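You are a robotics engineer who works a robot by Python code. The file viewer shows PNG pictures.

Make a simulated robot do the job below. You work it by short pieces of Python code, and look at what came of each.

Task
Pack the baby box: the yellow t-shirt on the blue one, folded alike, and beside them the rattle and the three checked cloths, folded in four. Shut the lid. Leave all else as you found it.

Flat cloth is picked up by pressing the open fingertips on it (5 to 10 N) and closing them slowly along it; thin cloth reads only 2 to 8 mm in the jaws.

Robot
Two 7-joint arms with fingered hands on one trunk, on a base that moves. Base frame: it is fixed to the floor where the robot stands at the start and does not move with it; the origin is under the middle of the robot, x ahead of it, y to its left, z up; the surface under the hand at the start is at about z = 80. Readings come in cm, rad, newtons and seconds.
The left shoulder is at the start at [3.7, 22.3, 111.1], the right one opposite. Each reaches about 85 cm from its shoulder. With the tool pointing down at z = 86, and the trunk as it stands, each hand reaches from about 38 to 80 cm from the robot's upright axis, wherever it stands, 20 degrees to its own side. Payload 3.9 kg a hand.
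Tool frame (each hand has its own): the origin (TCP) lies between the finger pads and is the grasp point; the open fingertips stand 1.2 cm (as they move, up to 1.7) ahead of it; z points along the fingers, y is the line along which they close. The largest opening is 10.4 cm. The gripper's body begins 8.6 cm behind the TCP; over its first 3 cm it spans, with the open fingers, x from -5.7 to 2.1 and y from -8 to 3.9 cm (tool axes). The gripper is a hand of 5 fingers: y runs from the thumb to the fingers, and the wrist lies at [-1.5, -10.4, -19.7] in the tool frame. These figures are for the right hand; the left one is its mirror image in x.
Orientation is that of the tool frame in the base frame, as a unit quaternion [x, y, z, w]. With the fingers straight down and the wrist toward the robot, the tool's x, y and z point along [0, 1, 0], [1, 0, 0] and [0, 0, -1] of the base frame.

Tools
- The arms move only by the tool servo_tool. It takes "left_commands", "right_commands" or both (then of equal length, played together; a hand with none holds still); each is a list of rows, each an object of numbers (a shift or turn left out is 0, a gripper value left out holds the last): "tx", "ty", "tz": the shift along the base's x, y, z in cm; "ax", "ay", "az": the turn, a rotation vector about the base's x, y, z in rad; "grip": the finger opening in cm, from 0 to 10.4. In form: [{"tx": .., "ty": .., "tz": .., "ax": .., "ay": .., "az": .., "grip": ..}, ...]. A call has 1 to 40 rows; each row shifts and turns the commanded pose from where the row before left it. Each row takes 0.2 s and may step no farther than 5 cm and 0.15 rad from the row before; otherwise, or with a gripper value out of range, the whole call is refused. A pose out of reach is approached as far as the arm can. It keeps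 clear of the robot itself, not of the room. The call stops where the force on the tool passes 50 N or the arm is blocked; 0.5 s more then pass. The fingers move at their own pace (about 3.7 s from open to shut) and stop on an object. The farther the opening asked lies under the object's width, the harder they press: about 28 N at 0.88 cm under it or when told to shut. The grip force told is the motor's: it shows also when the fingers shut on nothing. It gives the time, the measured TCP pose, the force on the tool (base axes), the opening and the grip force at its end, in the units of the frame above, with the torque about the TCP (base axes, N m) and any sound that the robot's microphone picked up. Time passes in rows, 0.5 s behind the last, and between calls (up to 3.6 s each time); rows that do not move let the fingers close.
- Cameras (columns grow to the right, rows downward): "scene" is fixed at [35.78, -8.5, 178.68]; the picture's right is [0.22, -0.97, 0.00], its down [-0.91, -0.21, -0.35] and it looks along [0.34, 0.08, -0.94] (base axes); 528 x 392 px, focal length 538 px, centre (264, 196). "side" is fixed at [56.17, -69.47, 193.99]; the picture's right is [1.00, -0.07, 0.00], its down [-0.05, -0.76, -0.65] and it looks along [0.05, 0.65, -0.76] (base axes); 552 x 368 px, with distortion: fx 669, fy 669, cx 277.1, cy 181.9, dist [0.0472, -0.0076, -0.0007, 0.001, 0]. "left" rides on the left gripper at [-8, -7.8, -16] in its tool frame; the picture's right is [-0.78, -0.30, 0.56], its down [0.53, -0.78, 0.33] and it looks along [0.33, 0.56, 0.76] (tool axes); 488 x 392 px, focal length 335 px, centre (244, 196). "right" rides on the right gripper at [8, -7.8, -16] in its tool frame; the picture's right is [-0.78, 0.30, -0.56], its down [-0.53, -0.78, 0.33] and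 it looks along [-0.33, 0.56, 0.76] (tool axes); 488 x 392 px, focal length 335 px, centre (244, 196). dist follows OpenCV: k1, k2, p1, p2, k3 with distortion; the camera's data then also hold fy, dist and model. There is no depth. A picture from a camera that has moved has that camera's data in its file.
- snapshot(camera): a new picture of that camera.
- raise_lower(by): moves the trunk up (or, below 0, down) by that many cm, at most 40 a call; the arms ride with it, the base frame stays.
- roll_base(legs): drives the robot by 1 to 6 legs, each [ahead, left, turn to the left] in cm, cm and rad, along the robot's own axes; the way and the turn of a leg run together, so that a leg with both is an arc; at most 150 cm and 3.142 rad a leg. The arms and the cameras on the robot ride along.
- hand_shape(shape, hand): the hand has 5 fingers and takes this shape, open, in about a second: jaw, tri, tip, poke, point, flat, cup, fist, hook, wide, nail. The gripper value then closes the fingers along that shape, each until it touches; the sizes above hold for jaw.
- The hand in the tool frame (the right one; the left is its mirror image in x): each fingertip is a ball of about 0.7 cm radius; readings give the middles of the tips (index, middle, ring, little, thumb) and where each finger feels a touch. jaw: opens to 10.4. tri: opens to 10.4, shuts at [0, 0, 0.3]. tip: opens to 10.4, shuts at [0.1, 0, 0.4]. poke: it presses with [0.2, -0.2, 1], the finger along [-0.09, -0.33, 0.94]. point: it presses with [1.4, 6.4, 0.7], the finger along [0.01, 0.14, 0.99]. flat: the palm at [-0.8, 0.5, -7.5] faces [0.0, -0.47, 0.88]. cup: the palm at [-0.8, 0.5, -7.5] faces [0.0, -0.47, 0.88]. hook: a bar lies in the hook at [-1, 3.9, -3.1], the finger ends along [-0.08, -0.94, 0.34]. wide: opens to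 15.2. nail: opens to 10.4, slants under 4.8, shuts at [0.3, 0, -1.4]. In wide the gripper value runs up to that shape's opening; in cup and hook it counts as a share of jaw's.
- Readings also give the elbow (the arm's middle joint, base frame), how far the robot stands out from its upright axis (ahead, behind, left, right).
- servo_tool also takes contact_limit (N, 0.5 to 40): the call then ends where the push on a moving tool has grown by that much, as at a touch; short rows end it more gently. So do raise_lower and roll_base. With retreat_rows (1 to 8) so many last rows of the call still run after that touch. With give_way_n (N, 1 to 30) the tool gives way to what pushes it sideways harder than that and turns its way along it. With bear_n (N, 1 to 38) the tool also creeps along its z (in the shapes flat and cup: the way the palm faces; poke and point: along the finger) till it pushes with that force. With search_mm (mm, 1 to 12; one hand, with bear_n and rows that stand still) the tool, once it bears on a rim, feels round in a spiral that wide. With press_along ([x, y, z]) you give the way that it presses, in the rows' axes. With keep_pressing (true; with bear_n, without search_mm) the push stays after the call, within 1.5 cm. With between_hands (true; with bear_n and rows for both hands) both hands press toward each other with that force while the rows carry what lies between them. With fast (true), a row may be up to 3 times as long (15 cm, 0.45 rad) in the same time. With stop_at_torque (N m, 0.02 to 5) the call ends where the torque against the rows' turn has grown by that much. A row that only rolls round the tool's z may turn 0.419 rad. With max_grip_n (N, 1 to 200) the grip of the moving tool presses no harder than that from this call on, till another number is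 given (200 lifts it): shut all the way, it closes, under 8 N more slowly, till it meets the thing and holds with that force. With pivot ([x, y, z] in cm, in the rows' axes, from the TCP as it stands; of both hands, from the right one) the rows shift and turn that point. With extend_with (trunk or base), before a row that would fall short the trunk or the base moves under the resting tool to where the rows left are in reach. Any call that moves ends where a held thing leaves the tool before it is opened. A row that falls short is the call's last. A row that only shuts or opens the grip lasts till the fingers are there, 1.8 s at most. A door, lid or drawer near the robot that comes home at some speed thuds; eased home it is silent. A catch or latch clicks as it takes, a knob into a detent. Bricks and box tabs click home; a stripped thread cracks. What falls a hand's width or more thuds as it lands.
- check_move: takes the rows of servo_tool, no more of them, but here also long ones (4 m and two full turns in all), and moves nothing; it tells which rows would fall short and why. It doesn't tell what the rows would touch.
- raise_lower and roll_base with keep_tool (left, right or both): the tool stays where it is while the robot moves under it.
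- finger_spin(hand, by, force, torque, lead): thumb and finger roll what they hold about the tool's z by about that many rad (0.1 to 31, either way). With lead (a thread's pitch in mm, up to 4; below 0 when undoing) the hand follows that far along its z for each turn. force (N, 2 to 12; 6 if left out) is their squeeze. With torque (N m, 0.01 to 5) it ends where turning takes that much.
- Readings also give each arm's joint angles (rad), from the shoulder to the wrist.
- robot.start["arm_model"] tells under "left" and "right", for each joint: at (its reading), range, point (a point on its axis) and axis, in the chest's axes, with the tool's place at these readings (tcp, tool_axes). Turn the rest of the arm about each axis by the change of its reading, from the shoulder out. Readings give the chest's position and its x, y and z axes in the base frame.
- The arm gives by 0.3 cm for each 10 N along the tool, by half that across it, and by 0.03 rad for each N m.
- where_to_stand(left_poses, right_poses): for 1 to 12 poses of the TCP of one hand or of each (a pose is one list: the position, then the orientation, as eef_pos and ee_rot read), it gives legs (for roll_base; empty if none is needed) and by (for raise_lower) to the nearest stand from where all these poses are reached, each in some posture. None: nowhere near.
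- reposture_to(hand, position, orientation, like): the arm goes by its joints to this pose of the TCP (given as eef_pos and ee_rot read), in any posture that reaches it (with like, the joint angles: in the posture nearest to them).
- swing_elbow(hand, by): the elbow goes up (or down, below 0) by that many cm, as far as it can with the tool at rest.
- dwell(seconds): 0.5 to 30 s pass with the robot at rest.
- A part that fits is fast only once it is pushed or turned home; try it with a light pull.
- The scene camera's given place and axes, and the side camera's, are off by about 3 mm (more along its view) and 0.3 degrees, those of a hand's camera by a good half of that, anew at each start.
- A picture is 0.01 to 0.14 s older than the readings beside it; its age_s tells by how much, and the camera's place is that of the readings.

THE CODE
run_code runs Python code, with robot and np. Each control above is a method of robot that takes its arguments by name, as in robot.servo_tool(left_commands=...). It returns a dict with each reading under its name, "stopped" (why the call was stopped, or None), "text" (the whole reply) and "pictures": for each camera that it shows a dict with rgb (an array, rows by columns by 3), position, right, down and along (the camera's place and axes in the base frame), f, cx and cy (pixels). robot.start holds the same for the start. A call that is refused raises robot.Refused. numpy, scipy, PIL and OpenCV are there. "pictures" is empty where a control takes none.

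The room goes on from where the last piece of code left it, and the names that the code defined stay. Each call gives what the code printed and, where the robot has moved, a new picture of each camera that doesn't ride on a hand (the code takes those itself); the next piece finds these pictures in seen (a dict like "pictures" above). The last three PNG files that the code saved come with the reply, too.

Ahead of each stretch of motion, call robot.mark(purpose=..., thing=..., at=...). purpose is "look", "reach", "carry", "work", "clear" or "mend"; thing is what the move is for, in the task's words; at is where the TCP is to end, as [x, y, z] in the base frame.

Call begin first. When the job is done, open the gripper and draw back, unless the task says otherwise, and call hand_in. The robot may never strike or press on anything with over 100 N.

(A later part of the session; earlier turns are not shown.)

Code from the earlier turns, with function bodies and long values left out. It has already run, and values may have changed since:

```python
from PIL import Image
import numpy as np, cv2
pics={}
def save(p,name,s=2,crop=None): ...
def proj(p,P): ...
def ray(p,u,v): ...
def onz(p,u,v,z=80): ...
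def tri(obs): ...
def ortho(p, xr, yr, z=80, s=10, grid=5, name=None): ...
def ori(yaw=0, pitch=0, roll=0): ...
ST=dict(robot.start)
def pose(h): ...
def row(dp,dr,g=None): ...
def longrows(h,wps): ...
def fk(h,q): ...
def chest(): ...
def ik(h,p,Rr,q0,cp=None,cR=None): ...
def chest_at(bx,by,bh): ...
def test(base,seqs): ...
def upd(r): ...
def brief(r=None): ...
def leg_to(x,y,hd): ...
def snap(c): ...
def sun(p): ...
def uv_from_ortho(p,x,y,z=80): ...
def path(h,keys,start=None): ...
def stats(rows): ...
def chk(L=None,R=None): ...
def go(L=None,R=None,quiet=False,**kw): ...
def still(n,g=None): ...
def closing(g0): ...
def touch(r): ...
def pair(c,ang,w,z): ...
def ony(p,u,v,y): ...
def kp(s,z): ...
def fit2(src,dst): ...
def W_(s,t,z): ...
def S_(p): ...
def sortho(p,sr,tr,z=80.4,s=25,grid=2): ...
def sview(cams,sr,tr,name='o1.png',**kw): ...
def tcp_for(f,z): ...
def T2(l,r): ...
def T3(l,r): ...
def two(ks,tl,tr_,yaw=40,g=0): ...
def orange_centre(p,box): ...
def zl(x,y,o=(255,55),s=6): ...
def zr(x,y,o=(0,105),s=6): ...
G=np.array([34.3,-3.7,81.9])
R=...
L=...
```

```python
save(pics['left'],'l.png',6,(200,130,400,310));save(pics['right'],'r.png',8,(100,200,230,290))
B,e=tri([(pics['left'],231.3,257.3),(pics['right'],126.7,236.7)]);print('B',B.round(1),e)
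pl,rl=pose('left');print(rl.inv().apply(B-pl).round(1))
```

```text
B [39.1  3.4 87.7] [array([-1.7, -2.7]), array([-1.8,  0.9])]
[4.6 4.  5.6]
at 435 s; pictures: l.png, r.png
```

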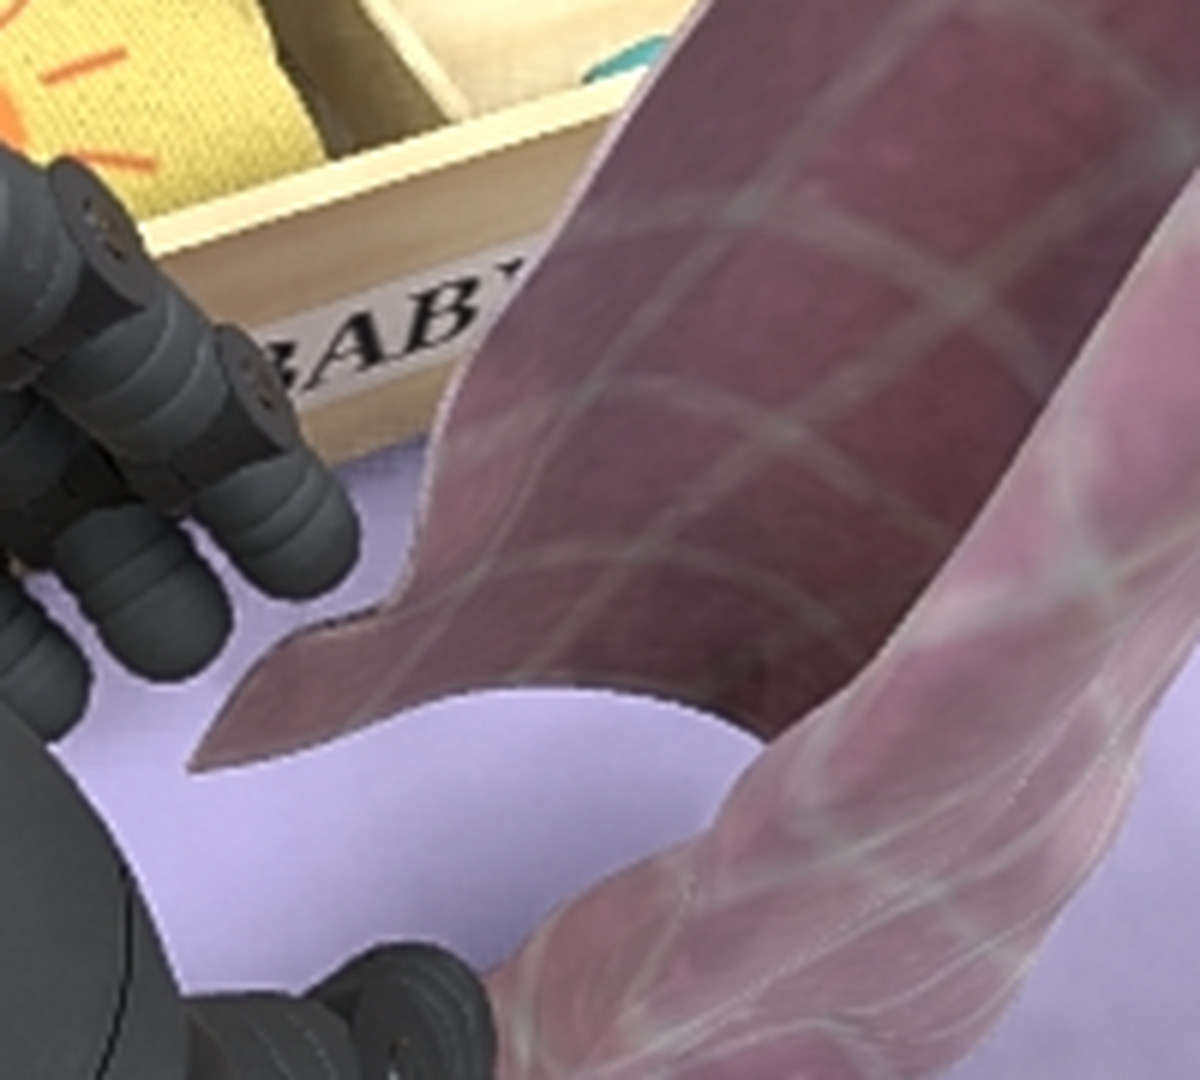

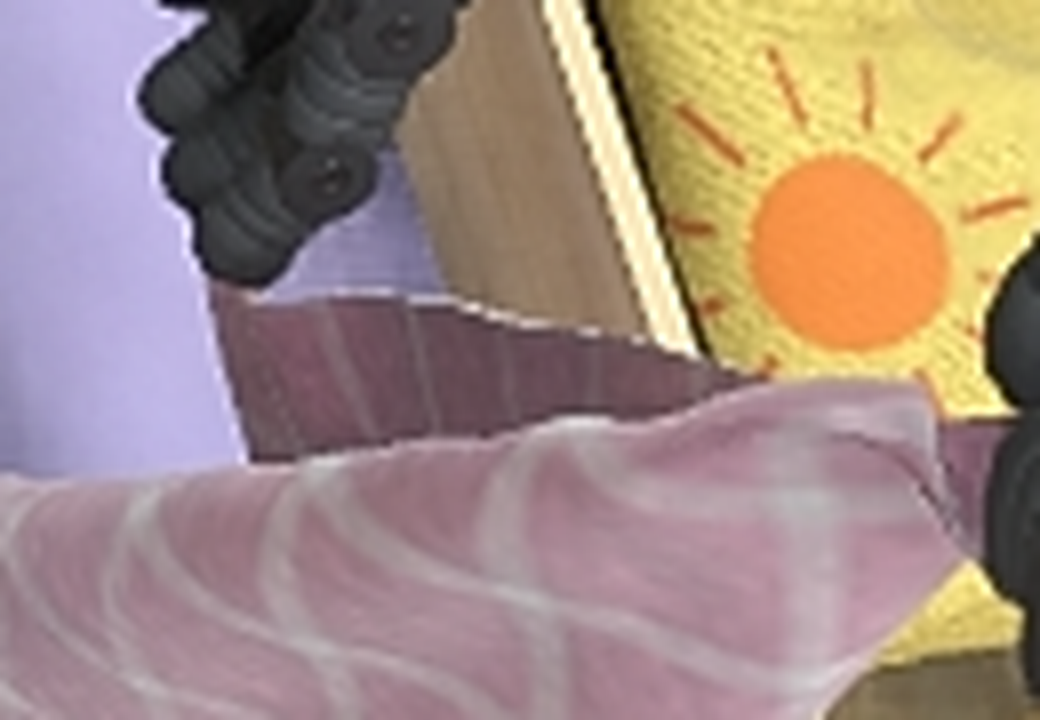

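```python
pL,pR=pics['left'],pics['right']
def epi(pa,u,v,pb,zs):
    return [(z,onz(pa,u,v,z).round(1).tolist(),np.round(proj(pb,onz(pa,u,v,z))[0],1).tolist()) for z in zs]
for l in epi(pL,231.3,258.3,pR,[86,87,88,89,90,91]): print(l)
for n,a,b in [('kink',(385,610),(325,300)),('e2',(438,445),(415,295)),('e3',(560,235),(510,322))]:
    X,e=tri([(pL,*zl(*a,o=(200,130),s=6)),(pR,*zr(*b,o=(100,200),s=8))]);print(n,X.round(1),e)
print('C',tri([(pL,415/1.5,562/1.5),(pR,(848-732)/1.5,492/1.5)]),tri([(pL,379/1.5,506/1.5),(pR,(803-732)/1.5,413/1.5)]))
print(proj(pics['side'],np.array([39.1,3.4,87.7]))[0])
```

```text
(86, [39.4, 2.9, 86.0], [125.0, 243.1])
(87, [39.0, 3.2, 87.0], [123.4, 240.2])
(88, [38.6, 3.5, 88.0], [121.8, 237.3])
(89, [38.2, 3.8, 89.0], [120.1, 234.1])
(90, [37.7, 4.0, 90.0], [118.3, 230.9])
(91, [37.3, 4.3, 91.0], [116.4, 227.5])
kink [38.3  1.9 92.9] [array([ -5.9, -10.1]), array([-6.4,  3. ])]
e2 [38.8  1.3 95. ] [array([-6.2, -9.7]), array([-6. ,  3.3])]
e3 [39.   0.2 97.6] [array([-6.1, -8.7]), array([-5.2,  3.3])]
C (array([34.34016081, -5.7424301 , 51.49124911]), [array([ -1.3, -16.6]), array([-13.4,  -0.1])]) (array([32.18093298,  2.57505934, 79.61730837]), [array([11.5, 18. ]), array([14.1, -6.2])])
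[160.89028509 261.12963308]
at 435 s; pictures: none, as the robot has not moved
```

```python
for c in ['side','left','right']: snap(c)
pL,pR=pics['left'],pics['right']
Image.fromarray(np.hstack([np.asarray(pics['left']['rgb']),np.asarray(pics['right']['rgb'])]).astype(np.uint8)).resize((1464,588),Image.LANCZOS).save('h.png')
save(pics['left'],'l.png',6,(200,130,400,310));save(pics['right'],'r.png',8,(100,200,230,290))
print(ST['t'])
```

```text
433.6
at 436 s; pictures: h.png, l.png, r.png
```

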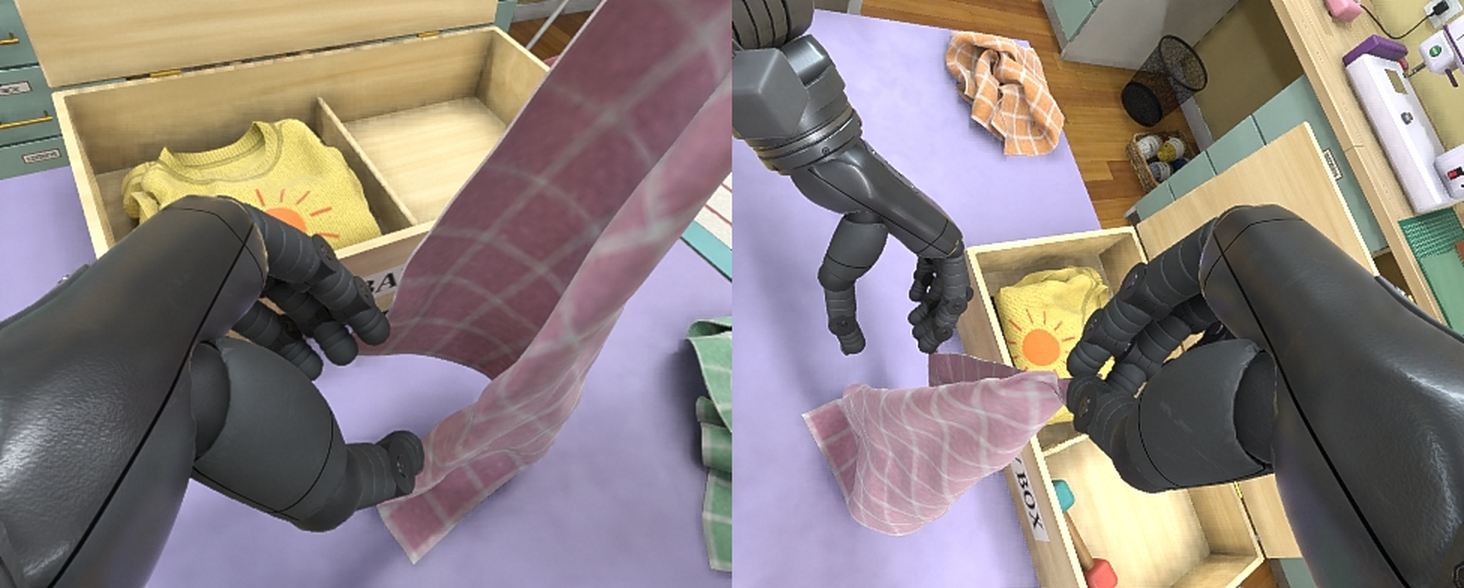

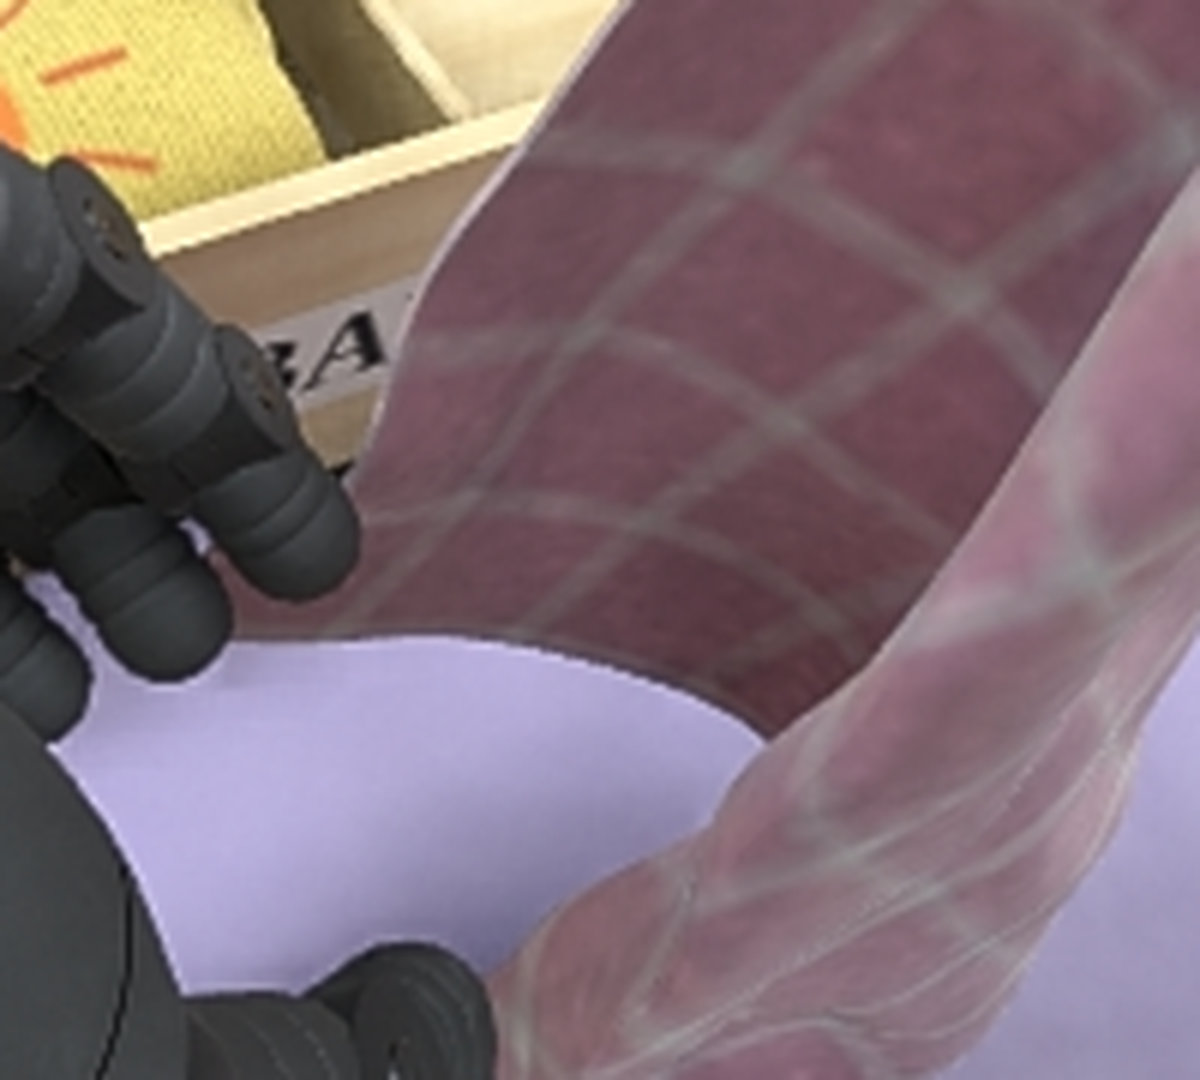

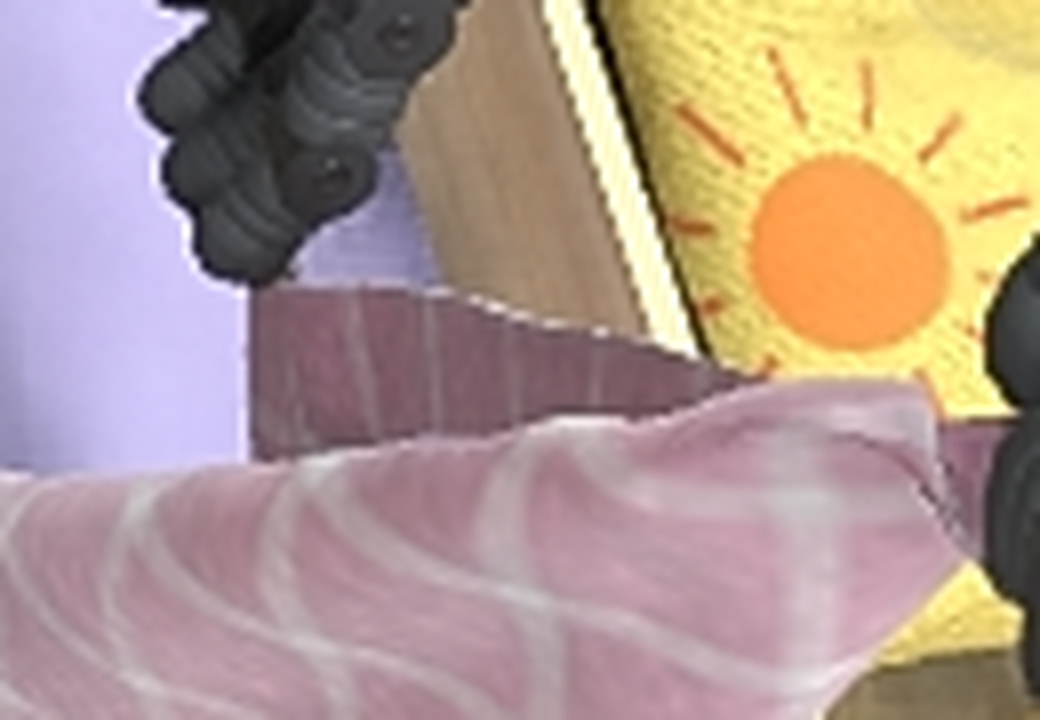

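```python
for n,a,b in [('e1',(345,522),(292,287)),('e2',(405,350),(352,285)),('e3',(528,150),(430,288)),('b1',(325,635),(250,370)),('b2',(500,640),(253,455))]:
    X,e=tri([(pL,*zl(*a,o=(200,130),s=6)),(pR,*zr(*b,o=(100,200),s=8))]);print(n,X.round(1),e)
for g,rr_ in [([40,1.6,89.3],ori(-5,0,-45)),([40,1.6,89.3],ori(-20,0,-45))]:
    q,e,er,J=ik('left',g,rr_,np.array(ST['left_joint angles']));print(round(e,2),q.round(2),J[3].round(0),J[5].round(0))
    print([(rr_.apply(v)+g).round(1).tolist() for v in ([-0.6,2.7,0.3],[1.1,2.7,0.3],[2.8,2.7,0],[4.3,2.9,-1.8],[0,-2.7,0.2],[5.8,4.8,-8],[-2.4,4.8,-8],[0,5.3,-5])])
```

```text
e1 [38.3  2.2 93.8] [array([-0.9, -1.3]), array([-0.8,  0.5])]
e2 [38.3  1.7 96.3] [array([0.8, 1.1]), array([ 0.6, -0.4])]
e3 [38.2  1.  99.1] [array([0.8, 0.9]), array([ 0.5, -0.4])]
b1 [38.6  1.7 90.2] [array([-0.1, -0.2]), array([-0.1,  0.1])]
b2 [37.5  0.2 91.4] [array([-2.6, -4.3]), array([-2.9,  1.4])]
0.0 [ 0.95  0.72 -0.92  1.84  1.06 -0.85  1.08] [11. 39. 96.] [ 31.  17. 102.]
[[42.6, 0.7, 89.5], [42.7, 1.9, 88.3], [42.9, 3.3, 87.3], [43.3, 5.6, 87.5], [37.3, 1.7, 89.2], [45.6, 10.9, 90.9], [45.1, 5.1, 96.7], [45.6, 4.7, 92.8]]
0.0 [ 0.98  0.67 -0.87  1.66  1.45 -0.92  0.57] [12. 38. 96.] [ 35.  19. 102.]
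[[42.3, 0.1, 89.5], [42.7, 1.2, 88.3], [43.2, 2.5, 87.3], [44.2, 4.7, 87.5], [37.4, 2.4, 89.2], [47.8, 9.1, 90.9], [45.9, 3.7, 96.7], [46.2, 3.1, 92.8]]
at 436 s; pictures: none, as the robot has not moved
```

```python
G=np.array([38.4,1.3,92.6])
L=path('left',[(3,[37.9,6.2,94.6],ori(-5,0,-45),4.2),(7,G,ori(-5,0,-45),4.2)])
if chk(L):
    robot.mark(purpose='reach',thing='pink checked cloth (neighbouring corner)',at=G.round(1).tolist())
    go(L)
    for c in ['left','right']: snap(c)
    Image.fromarray(np.hstack([np.asarray(pics['left']['rgb']),np.asarray(pics['right']['rgb'])]).astype(np.uint8)).resize((1464,588),Image.LANCZOS).save('h.png')
```

```text
L (7, np.float64(2.15), np.float64(0.034))
['every row is in reach']
t=437.7 stopped=None
left: p=[38.36, 1.29, 92.62] F=[-0.2, 0.1, 0.2] gap=4.11 gf=0.1 q=[1.0, 0.76, -0.91, 1.94, 1.07, -0.92, 1.16]
right: p=[35.06, -4.12, 116.65] F=[0.5, 1.0, 0.5] gap=0.64 gf=15.1 q=[2.07, 0.45, -1.32, 1.59, 1.68, -1.39, 0.46]
at 438 s; pictures: scene, side, h.png
```

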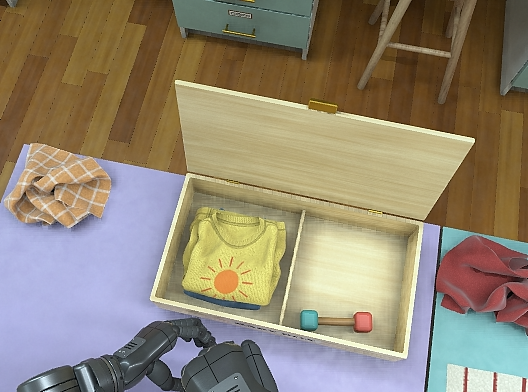

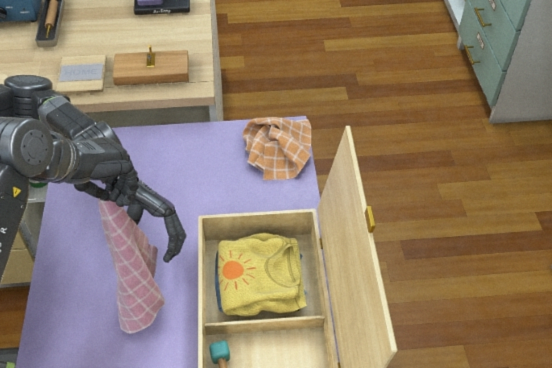

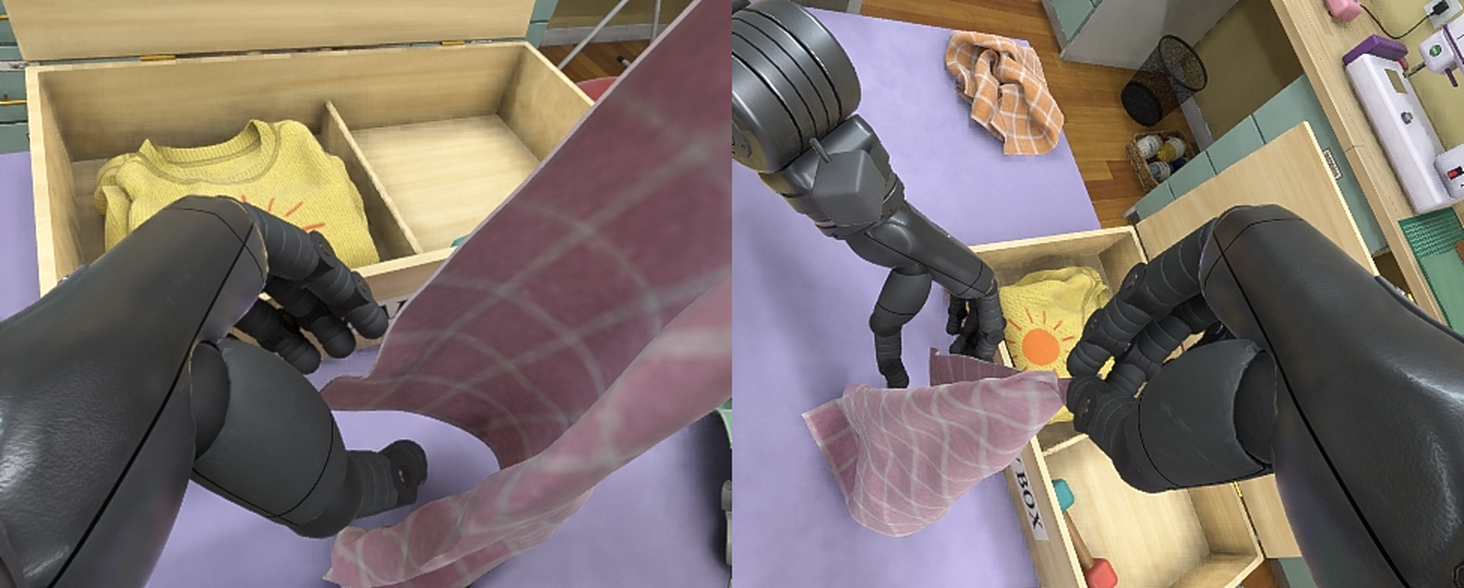

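```python
go(closing(4.2),max_grip_n=15)
L=path('left',[(5,[37.5,9,98],ori(-7,0,-30),0),(10,[36.5,13.2,106.5],ori(-10,0,-12),0),(14,[36,14,111],ori(-10,0,0),0)])
R=path('right',[(5,[35.3,-6.5,116],ori(60,0),0),(10,[35.7,-9.3,113.5],ori(77,0),0),(14,[36,-10.2,111],ori(88,0),0)])
if chk(L,R):
    robot.mark(purpose='work',thing='pink checked cloth (spread)',at=[36,14,111])
    go(L,R)
    for c in ['scene','side','left','right']: snap(c)
    Image.fromarray(np.hstack([np.asarray(pics['left']['rgb']),np.asarray(pics['right']['rgb'])]).astype(np.uint8)).resize((1464,588),Image.LANCZOS).save('h.png')
    save(pics['side'],'side.png',3,(20,40,300,368))
```

```text
t=443.1 stopped=None
left: p=[38.34, 1.28, 92.62] F=[0.1, 0.1, 0.3] gap=0.0 gf=14.7 q=[1.0, 0.76, -0.91, 1.94, 1.07, -0.92, 1.16]
right: p=[35.04, -4.07, 116.65] F=[0.9, 0.6, 0.6] gap=0.64 gf=15.1 q=[2.07, 0.45, -1.32, 1.59, 1.68, -1.39, 0.46]
L (14, np.float64(2.1), np.float64(0.064))
R (14, np.float64(0.84), np.float64(0.059))
['every row is in reach']
t=446.7 stopped=None
left: p=[36.02, 14.07, 111.02] F=[-0.4, -0.6, -0.1] gap=0.0 gf=14.5 q=[1.7, 0.76, -0.96, 1.9, 1.27, -1.76, 0.82]
right: p=[35.98, -10.24, 111.05] F=[0.3, 1.1, 0.7] gap=0.64 gf=15.3 q=[1.81, 0.54, -1.17, 1.44, 1.98, -1.5, -0.51]
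at 448 s; pictures: scene, side, h.png, side.png
```

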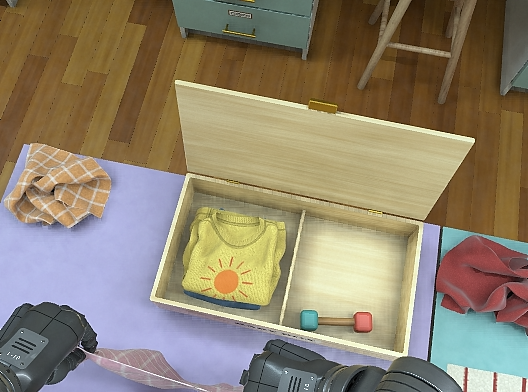

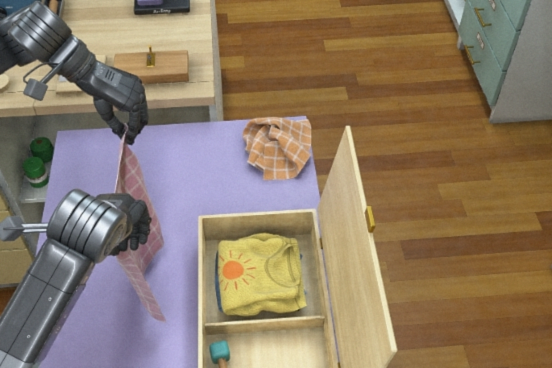

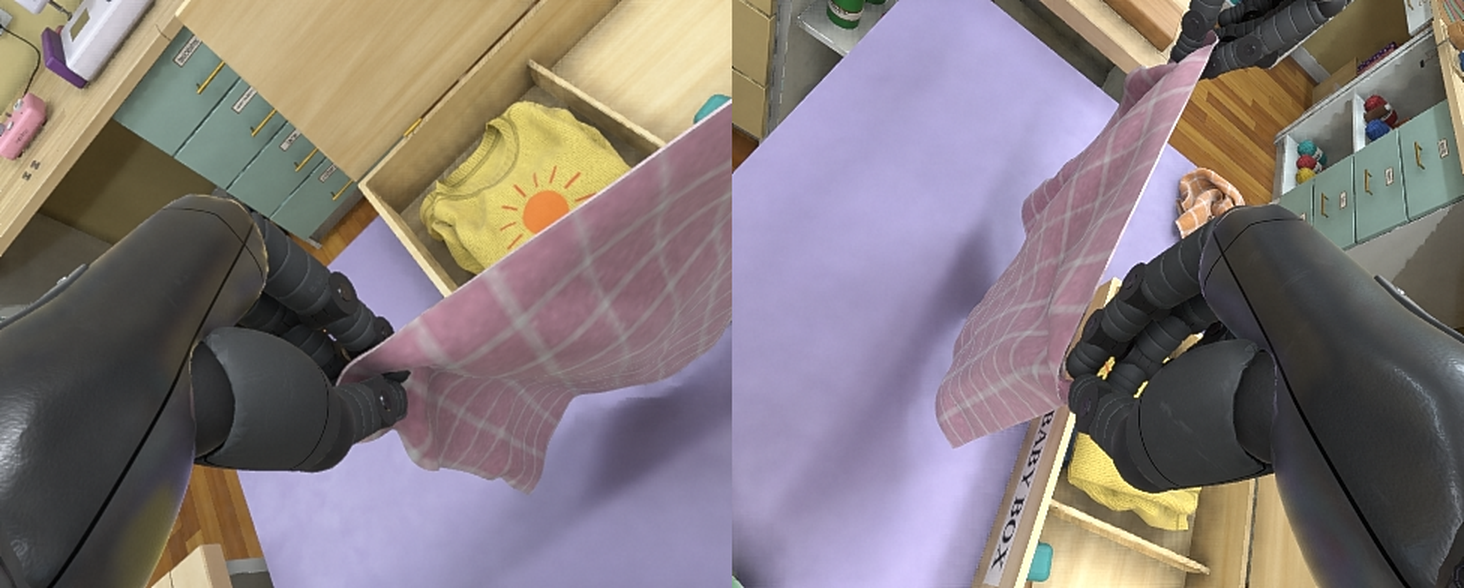

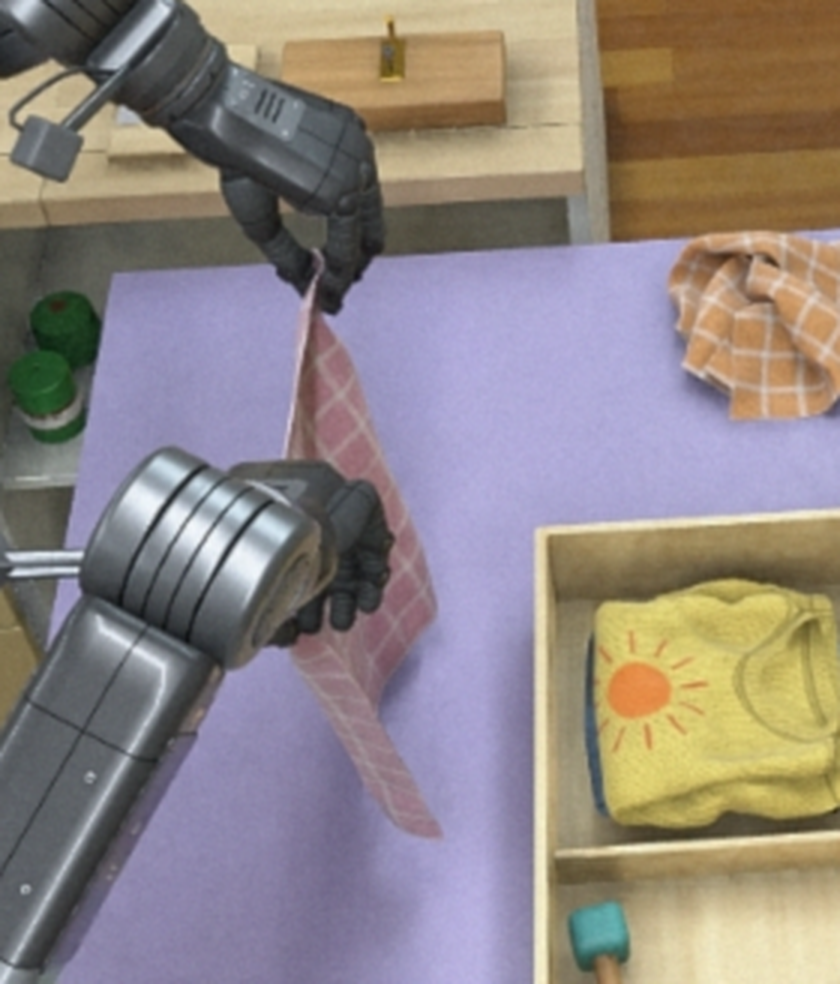

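```python
print(tri([(pics['right'],146.7,298),(pics['side'],167.3,319)]))
print(tri([(pics['left'],353.3,328.7),(pics['side'],165.7,244)]))
print(tri([(pics['left'],380,265),(pics['side'],146,275)]))
save(pics['right'],'r.png',4,(110,10,350,320));save(pics['left'],'l.png',4,(200,60,488,340))
```

```text
(array([39.8259018 , -7.69005164, 84.0815199 ]), [array([ 5.9, -3. ]), array([-2.6,  3.6])])
(array([37.40891632, 21.45949047, 68.80083876]), [array([3.9, 1.6]), array([ 2.1, -1.8])])
(array([37.4281403 ,  8.98519606, 79.04190702]), [array([29.8,  7.7]), array([ 13.4, -12.4])])
at 448 s; pictures: r.png, l.png
```

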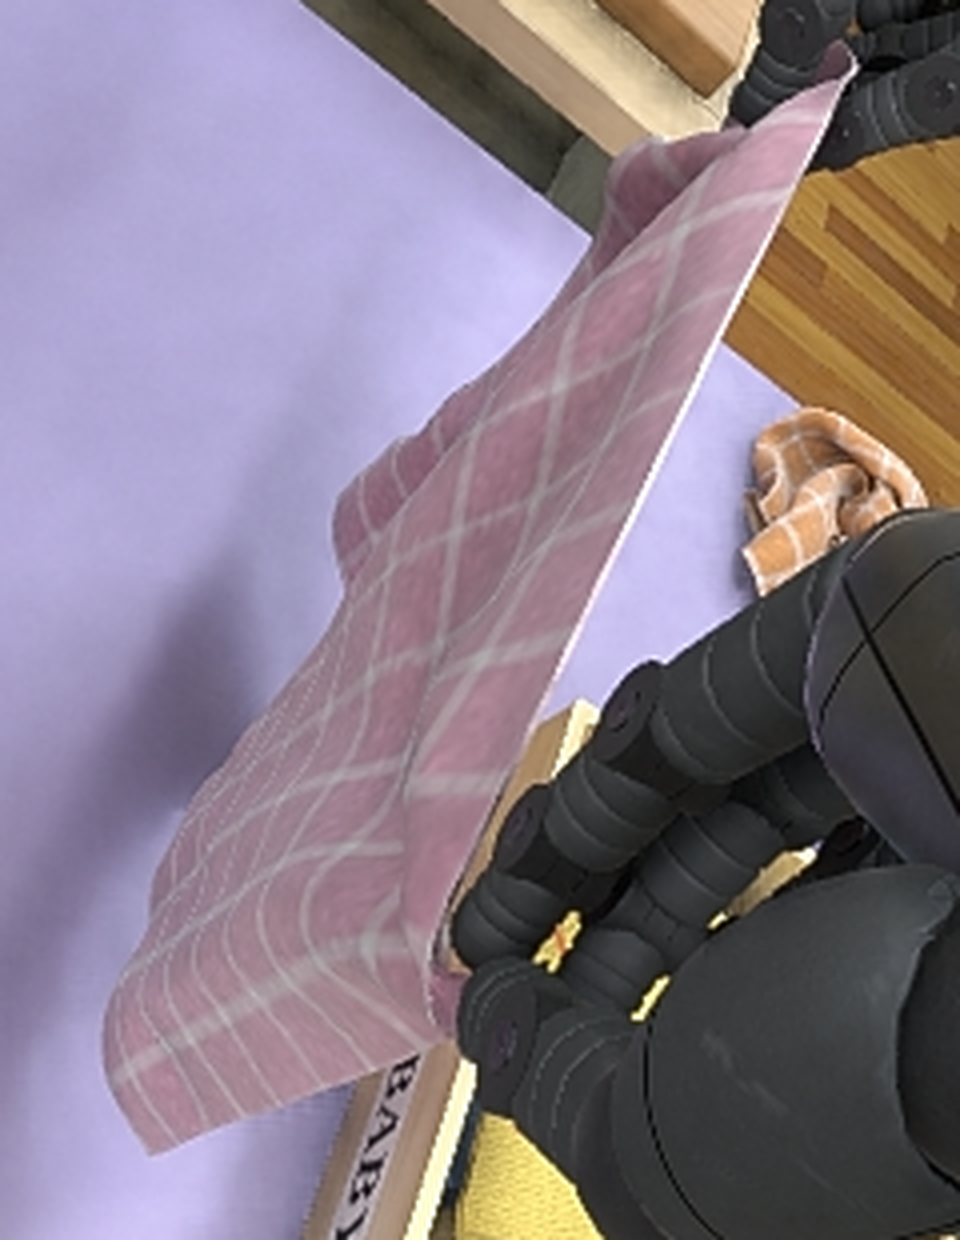

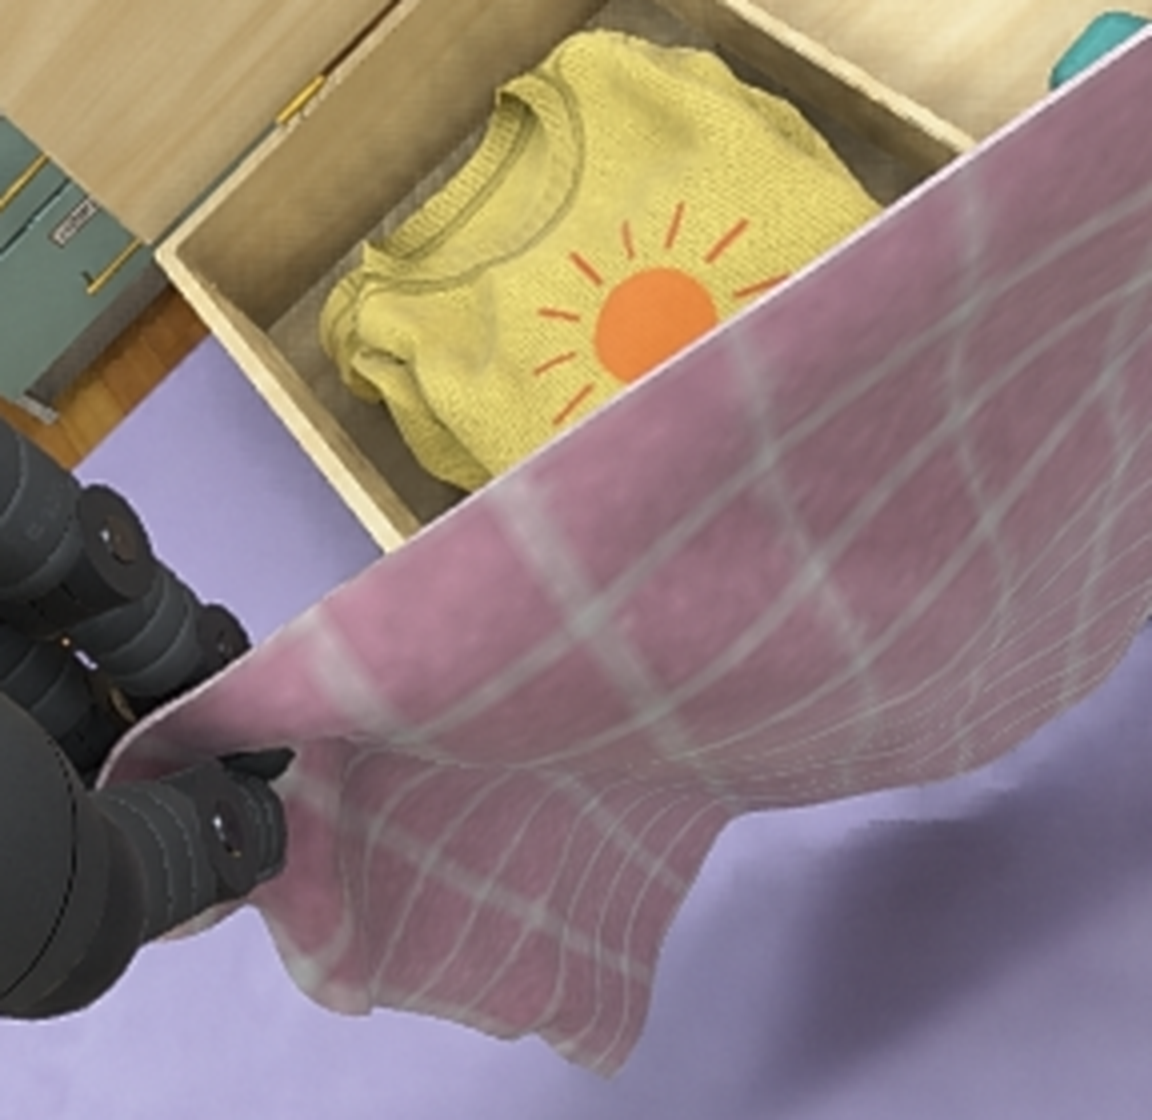

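```python
robot.mark(purpose='work',thing='pink checked cloth (lay down, first fold)',at=[22.5,15,93])
r=upd(robot.roll_base(legs=[[-6.5,0,0]]));print(ST['robot x, y, heading'],pose('left')[0],pose('right')[0])
def lay(ks,yl,yr,ol,or_):
    L=path('left',[(i,[x,yl,z],ol,0) for i,x,z in ks]);R=path('right',[(i,[x,yr,z],or_,0) for i,x,z in ks]);return L,R
ks=[(6,39.5,110.3),(9,39.8,108),(12,37.5,105.8),(17,31.5,101.5),(22,26,96.8),(26,22,93)]
L,R=lay(ks,14.6,-9.7,ori(-10,0),ori(88,0))
if chk(L,R):
    go(L,R)
    for c in ['scene','side','left','right']: snap(c)
    Image.fromarray(np.hstack([np.asarray(pics['left']['rgb']),np.asarray(pics['right']['rgb'])]).astype(np.uint8)).resize((1464,588),Image.LANCZOS).save('h.png')
    Image.fromarray(np.hstack([ortho(pics[c],(16,46),(-16,22),z=80.2,s=18,grid=2) for c in ['side','left']])).save('o1.png')
```

```text
[-19.13, -3.77, 0.009] [ 29.29  13.88 110.99] [ 29.23 -10.39 111.06]
L (26, np.float64(2.66), np.float64(0.001))
R (26, np.float64(2.68), np.float64(0.0))
['every row is in reach']
t=455.7 stopped=None
left: p=[21.95, 14.64, 92.96] F=[-0.1, -0.4, 0.1] gap=0.0 gf=15.4 q=[1.25, 1.02, -1.07, 2.36, 0.96, -1.5, 1.04]
right: p=[22.01, -9.69, 93.0] F=[0.5, 0.7, 0.3] gap=0.64 gf=15.0 q=[1.46, 0.74, -1.28, 1.93, 1.72, -1.16, -0.39]
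at 456 s; pictures: scene, side, h.png, o1.png
```

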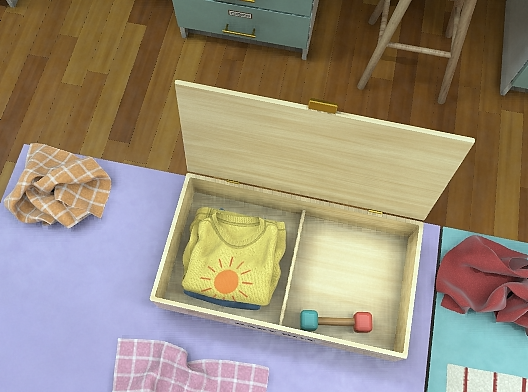

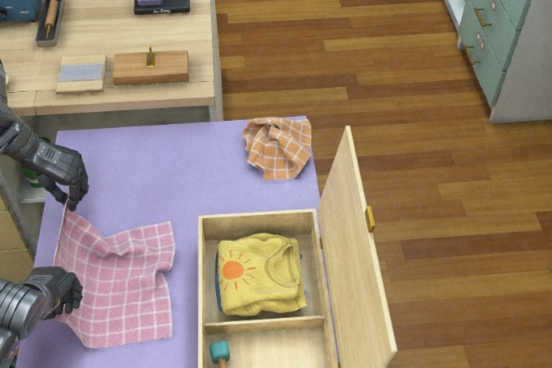

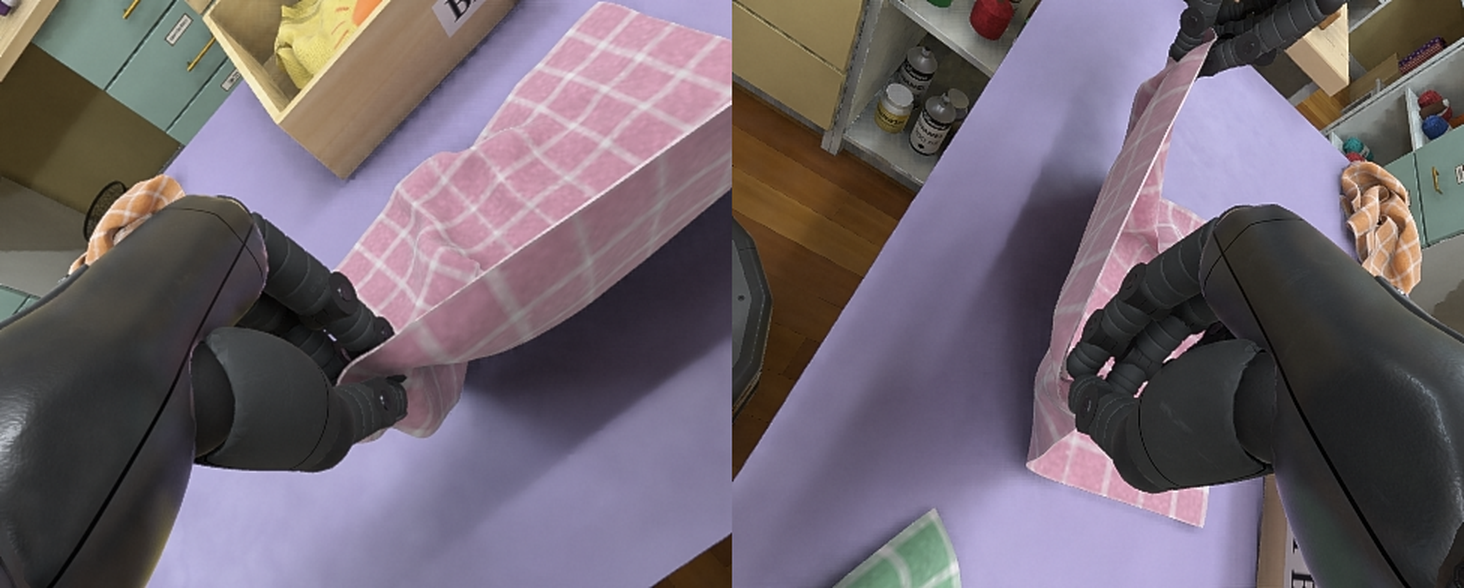

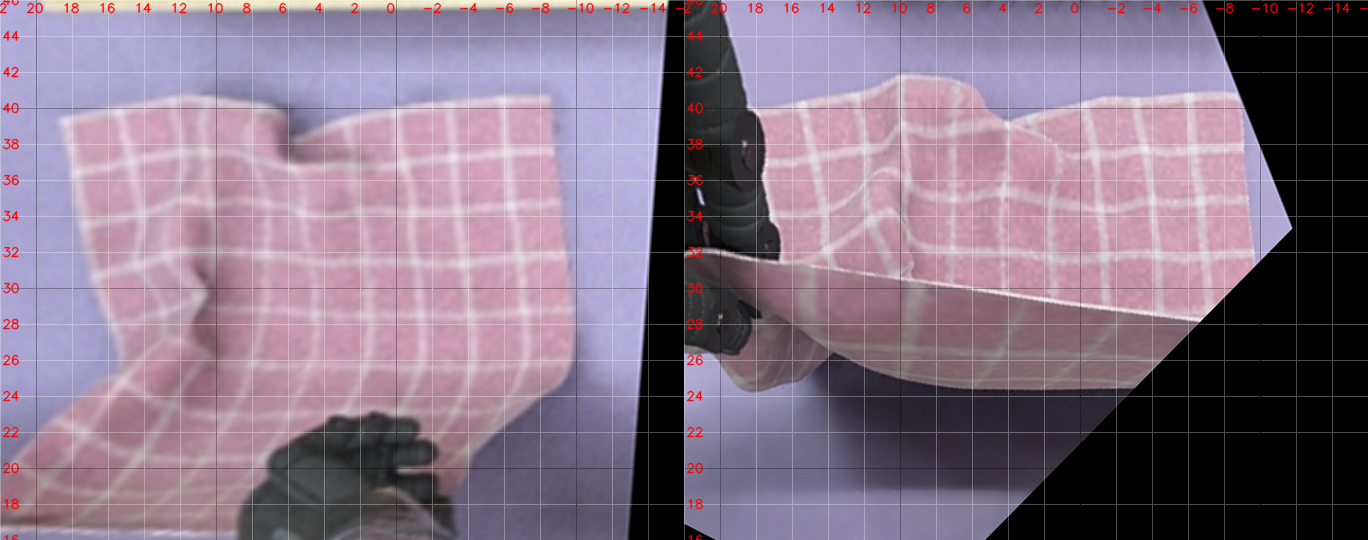

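```python
ks=[(5,27,99),(10,32.5,104.5)]
L=path('left',[(5,[27,14.7,99],ori(-10,0,9),0),(10,[32.5,14.9,104.5],ori(-10,0,18),0)]);R=path('right',[(i,[x,-9.7,z],ori(88,0),0) for i,x,z in ks])
if chk(L,R):
    robot.mark(purpose='mend',thing='pink checked cloth (hem curled under)',at=[32.5,14.9,104.5])
    go(L,R)
    for c in ['scene','side','left','right']: snap(c)
    Image.fromarray(np.hstack([np.asarray(pics['left']['rgb']),np.asarray(pics['right']['rgb'])]).astype(np.uint8)).resize((1464,588),Image.LANCZOS).save('h.png')
    save(pics['side'],'side.png',4,(40,130,240,368));save(pics['scene'],'sc.png',5,(70,310,300,392))
```

```text
L (10, np.float64(1.59), np.float64(0.031))
R (10, np.float64(1.57), np.float64(0.001))
['every row is in reach']
t=458.5 stopped=None
left: p=[32.54, 14.81, 104.57] F=[-0.4, -0.3, -0.2] gap=0.0 gf=14.8 q=[1.64, 0.68, -1.14, 1.91, 0.98, -1.8, 0.73]
right: p=[32.53, -9.72, 104.47] F=[0.8, 1.0, 0.1] gap=0.64 gf=14.4 q=[1.7, 0.51, -1.22, 1.38, 1.92, -1.42, -0.62]
at 460 s; pictures: scene, side, h.png, side.png, sc.png
```

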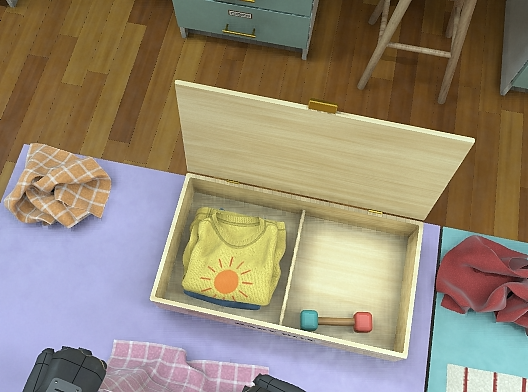

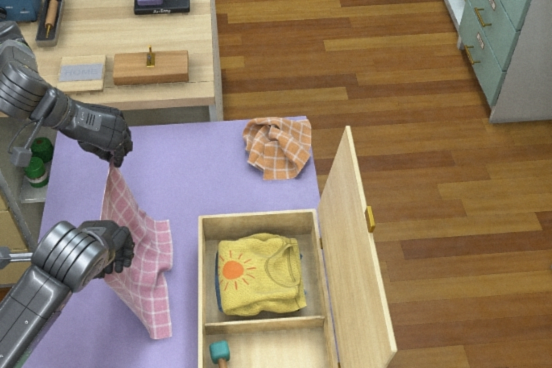

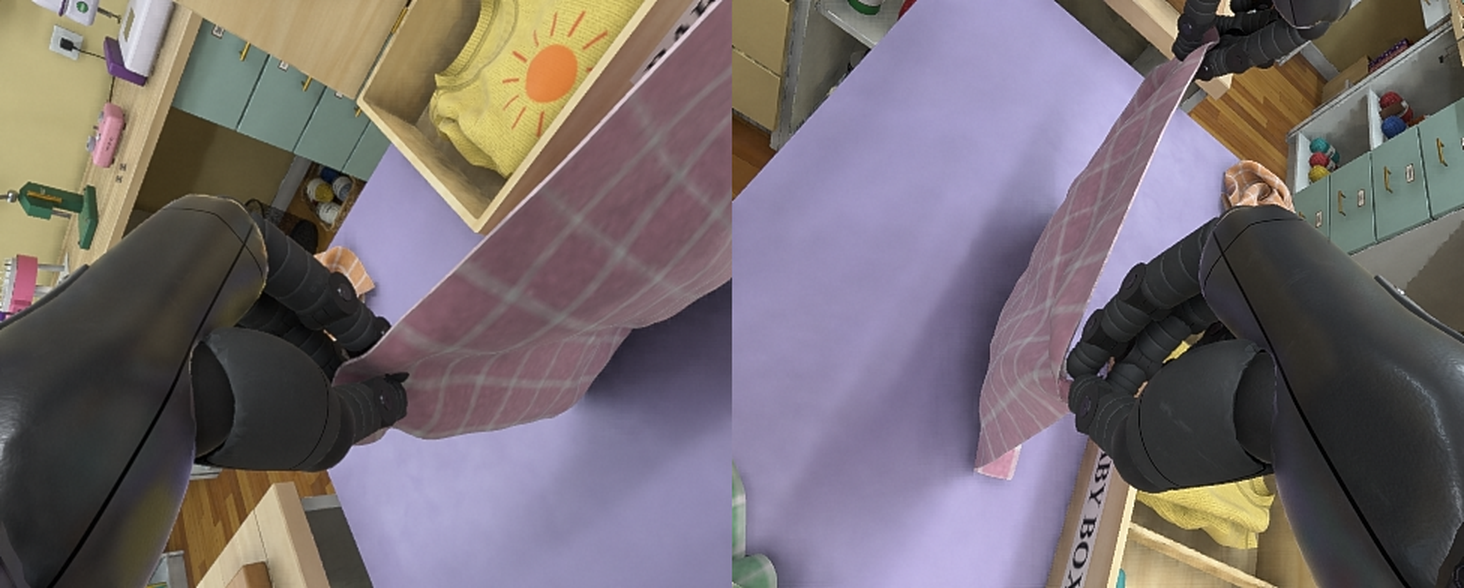

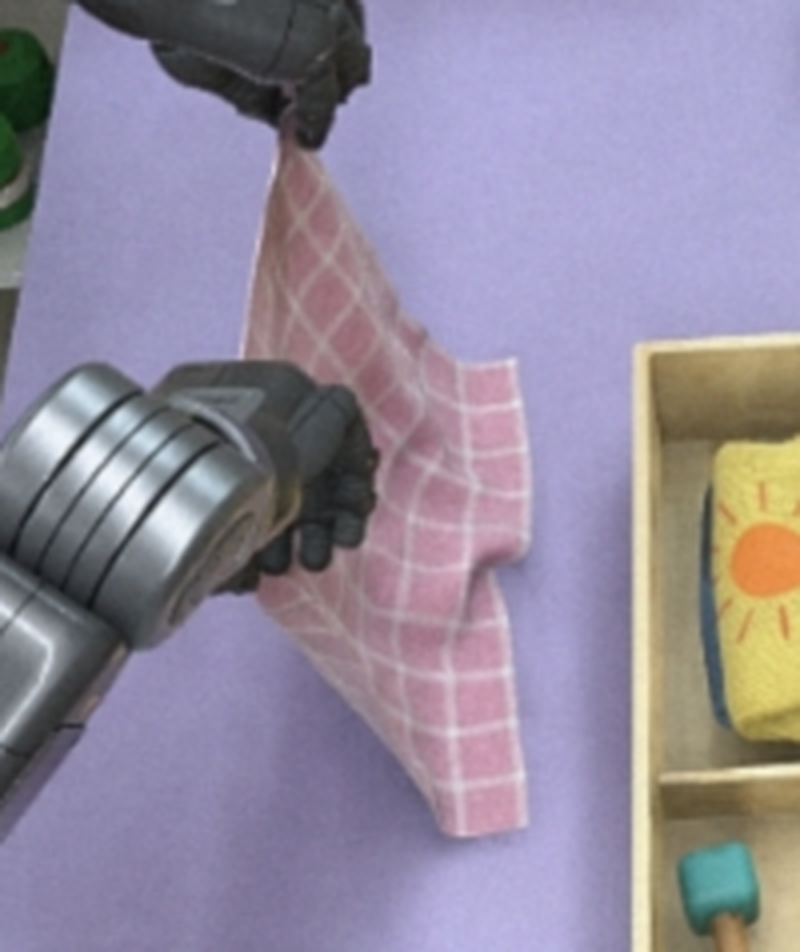

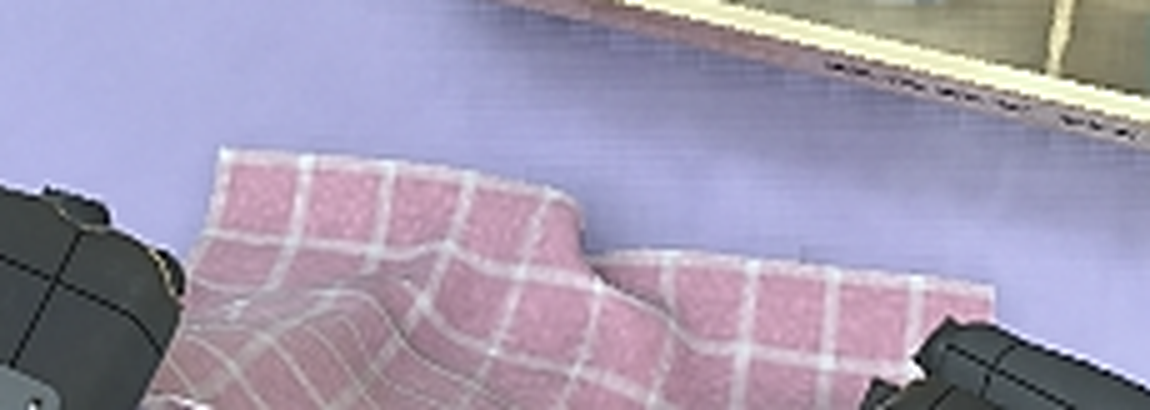

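```python
ks=[(5,25.5,101),(10,19.5,96),(13,18.5,93.5)]
L=path('left',[(i,[x,15.0,z],ori(-10,0,18 if i<8 else 12),0) for i,x,z in ks]);R=path('right',[(i,[x,-9.6,z],ori(88,0),0) for i,x,z in ks])
if chk(L,R):
    robot.mark(purpose='work',thing='pink checked cloth (first fold)',at=[37,16,82.3])
    go(L,R)
    for c in ['scene','side','left','right']: snap(c)
    Image.fromarray(np.hstack([np.asarray(pics['left']['rgb']),np.asarray(pics['right']['rgb'])]).astype(np.uint8)).resize((1464,588),Image.LANCZOS).save('h.png')
    Image.fromarray(np.hstack([ortho(pics[c],(16,46),(-16,22),z=80.2,s=18,grid=2) for c in ['side','left']])).save('o1.png')
```

```text
L (13, np.float64(1.76), np.float64(0.021))
R (13, np.float64(1.76), np.float64(0.0))
['every row is in reach']
t=462.8 stopped=None
left: p=[18.54, 15.01, 93.46] F=[-0.5, -0.5, 0.1] gap=0.0 gf=15.1 q=[1.43, 0.94, -1.24, 2.49, 0.91, -1.75, 1.14]
right: p=[18.41, -9.6, 93.49] F=[0.5, 0.9, 0.2] gap=0.64 gf=15.2 q=[1.49, 0.78, -1.3, 2.06, 1.71, -1.14, -0.29]
at 463 s; pictures: scene, side, h.png, o1.png
```

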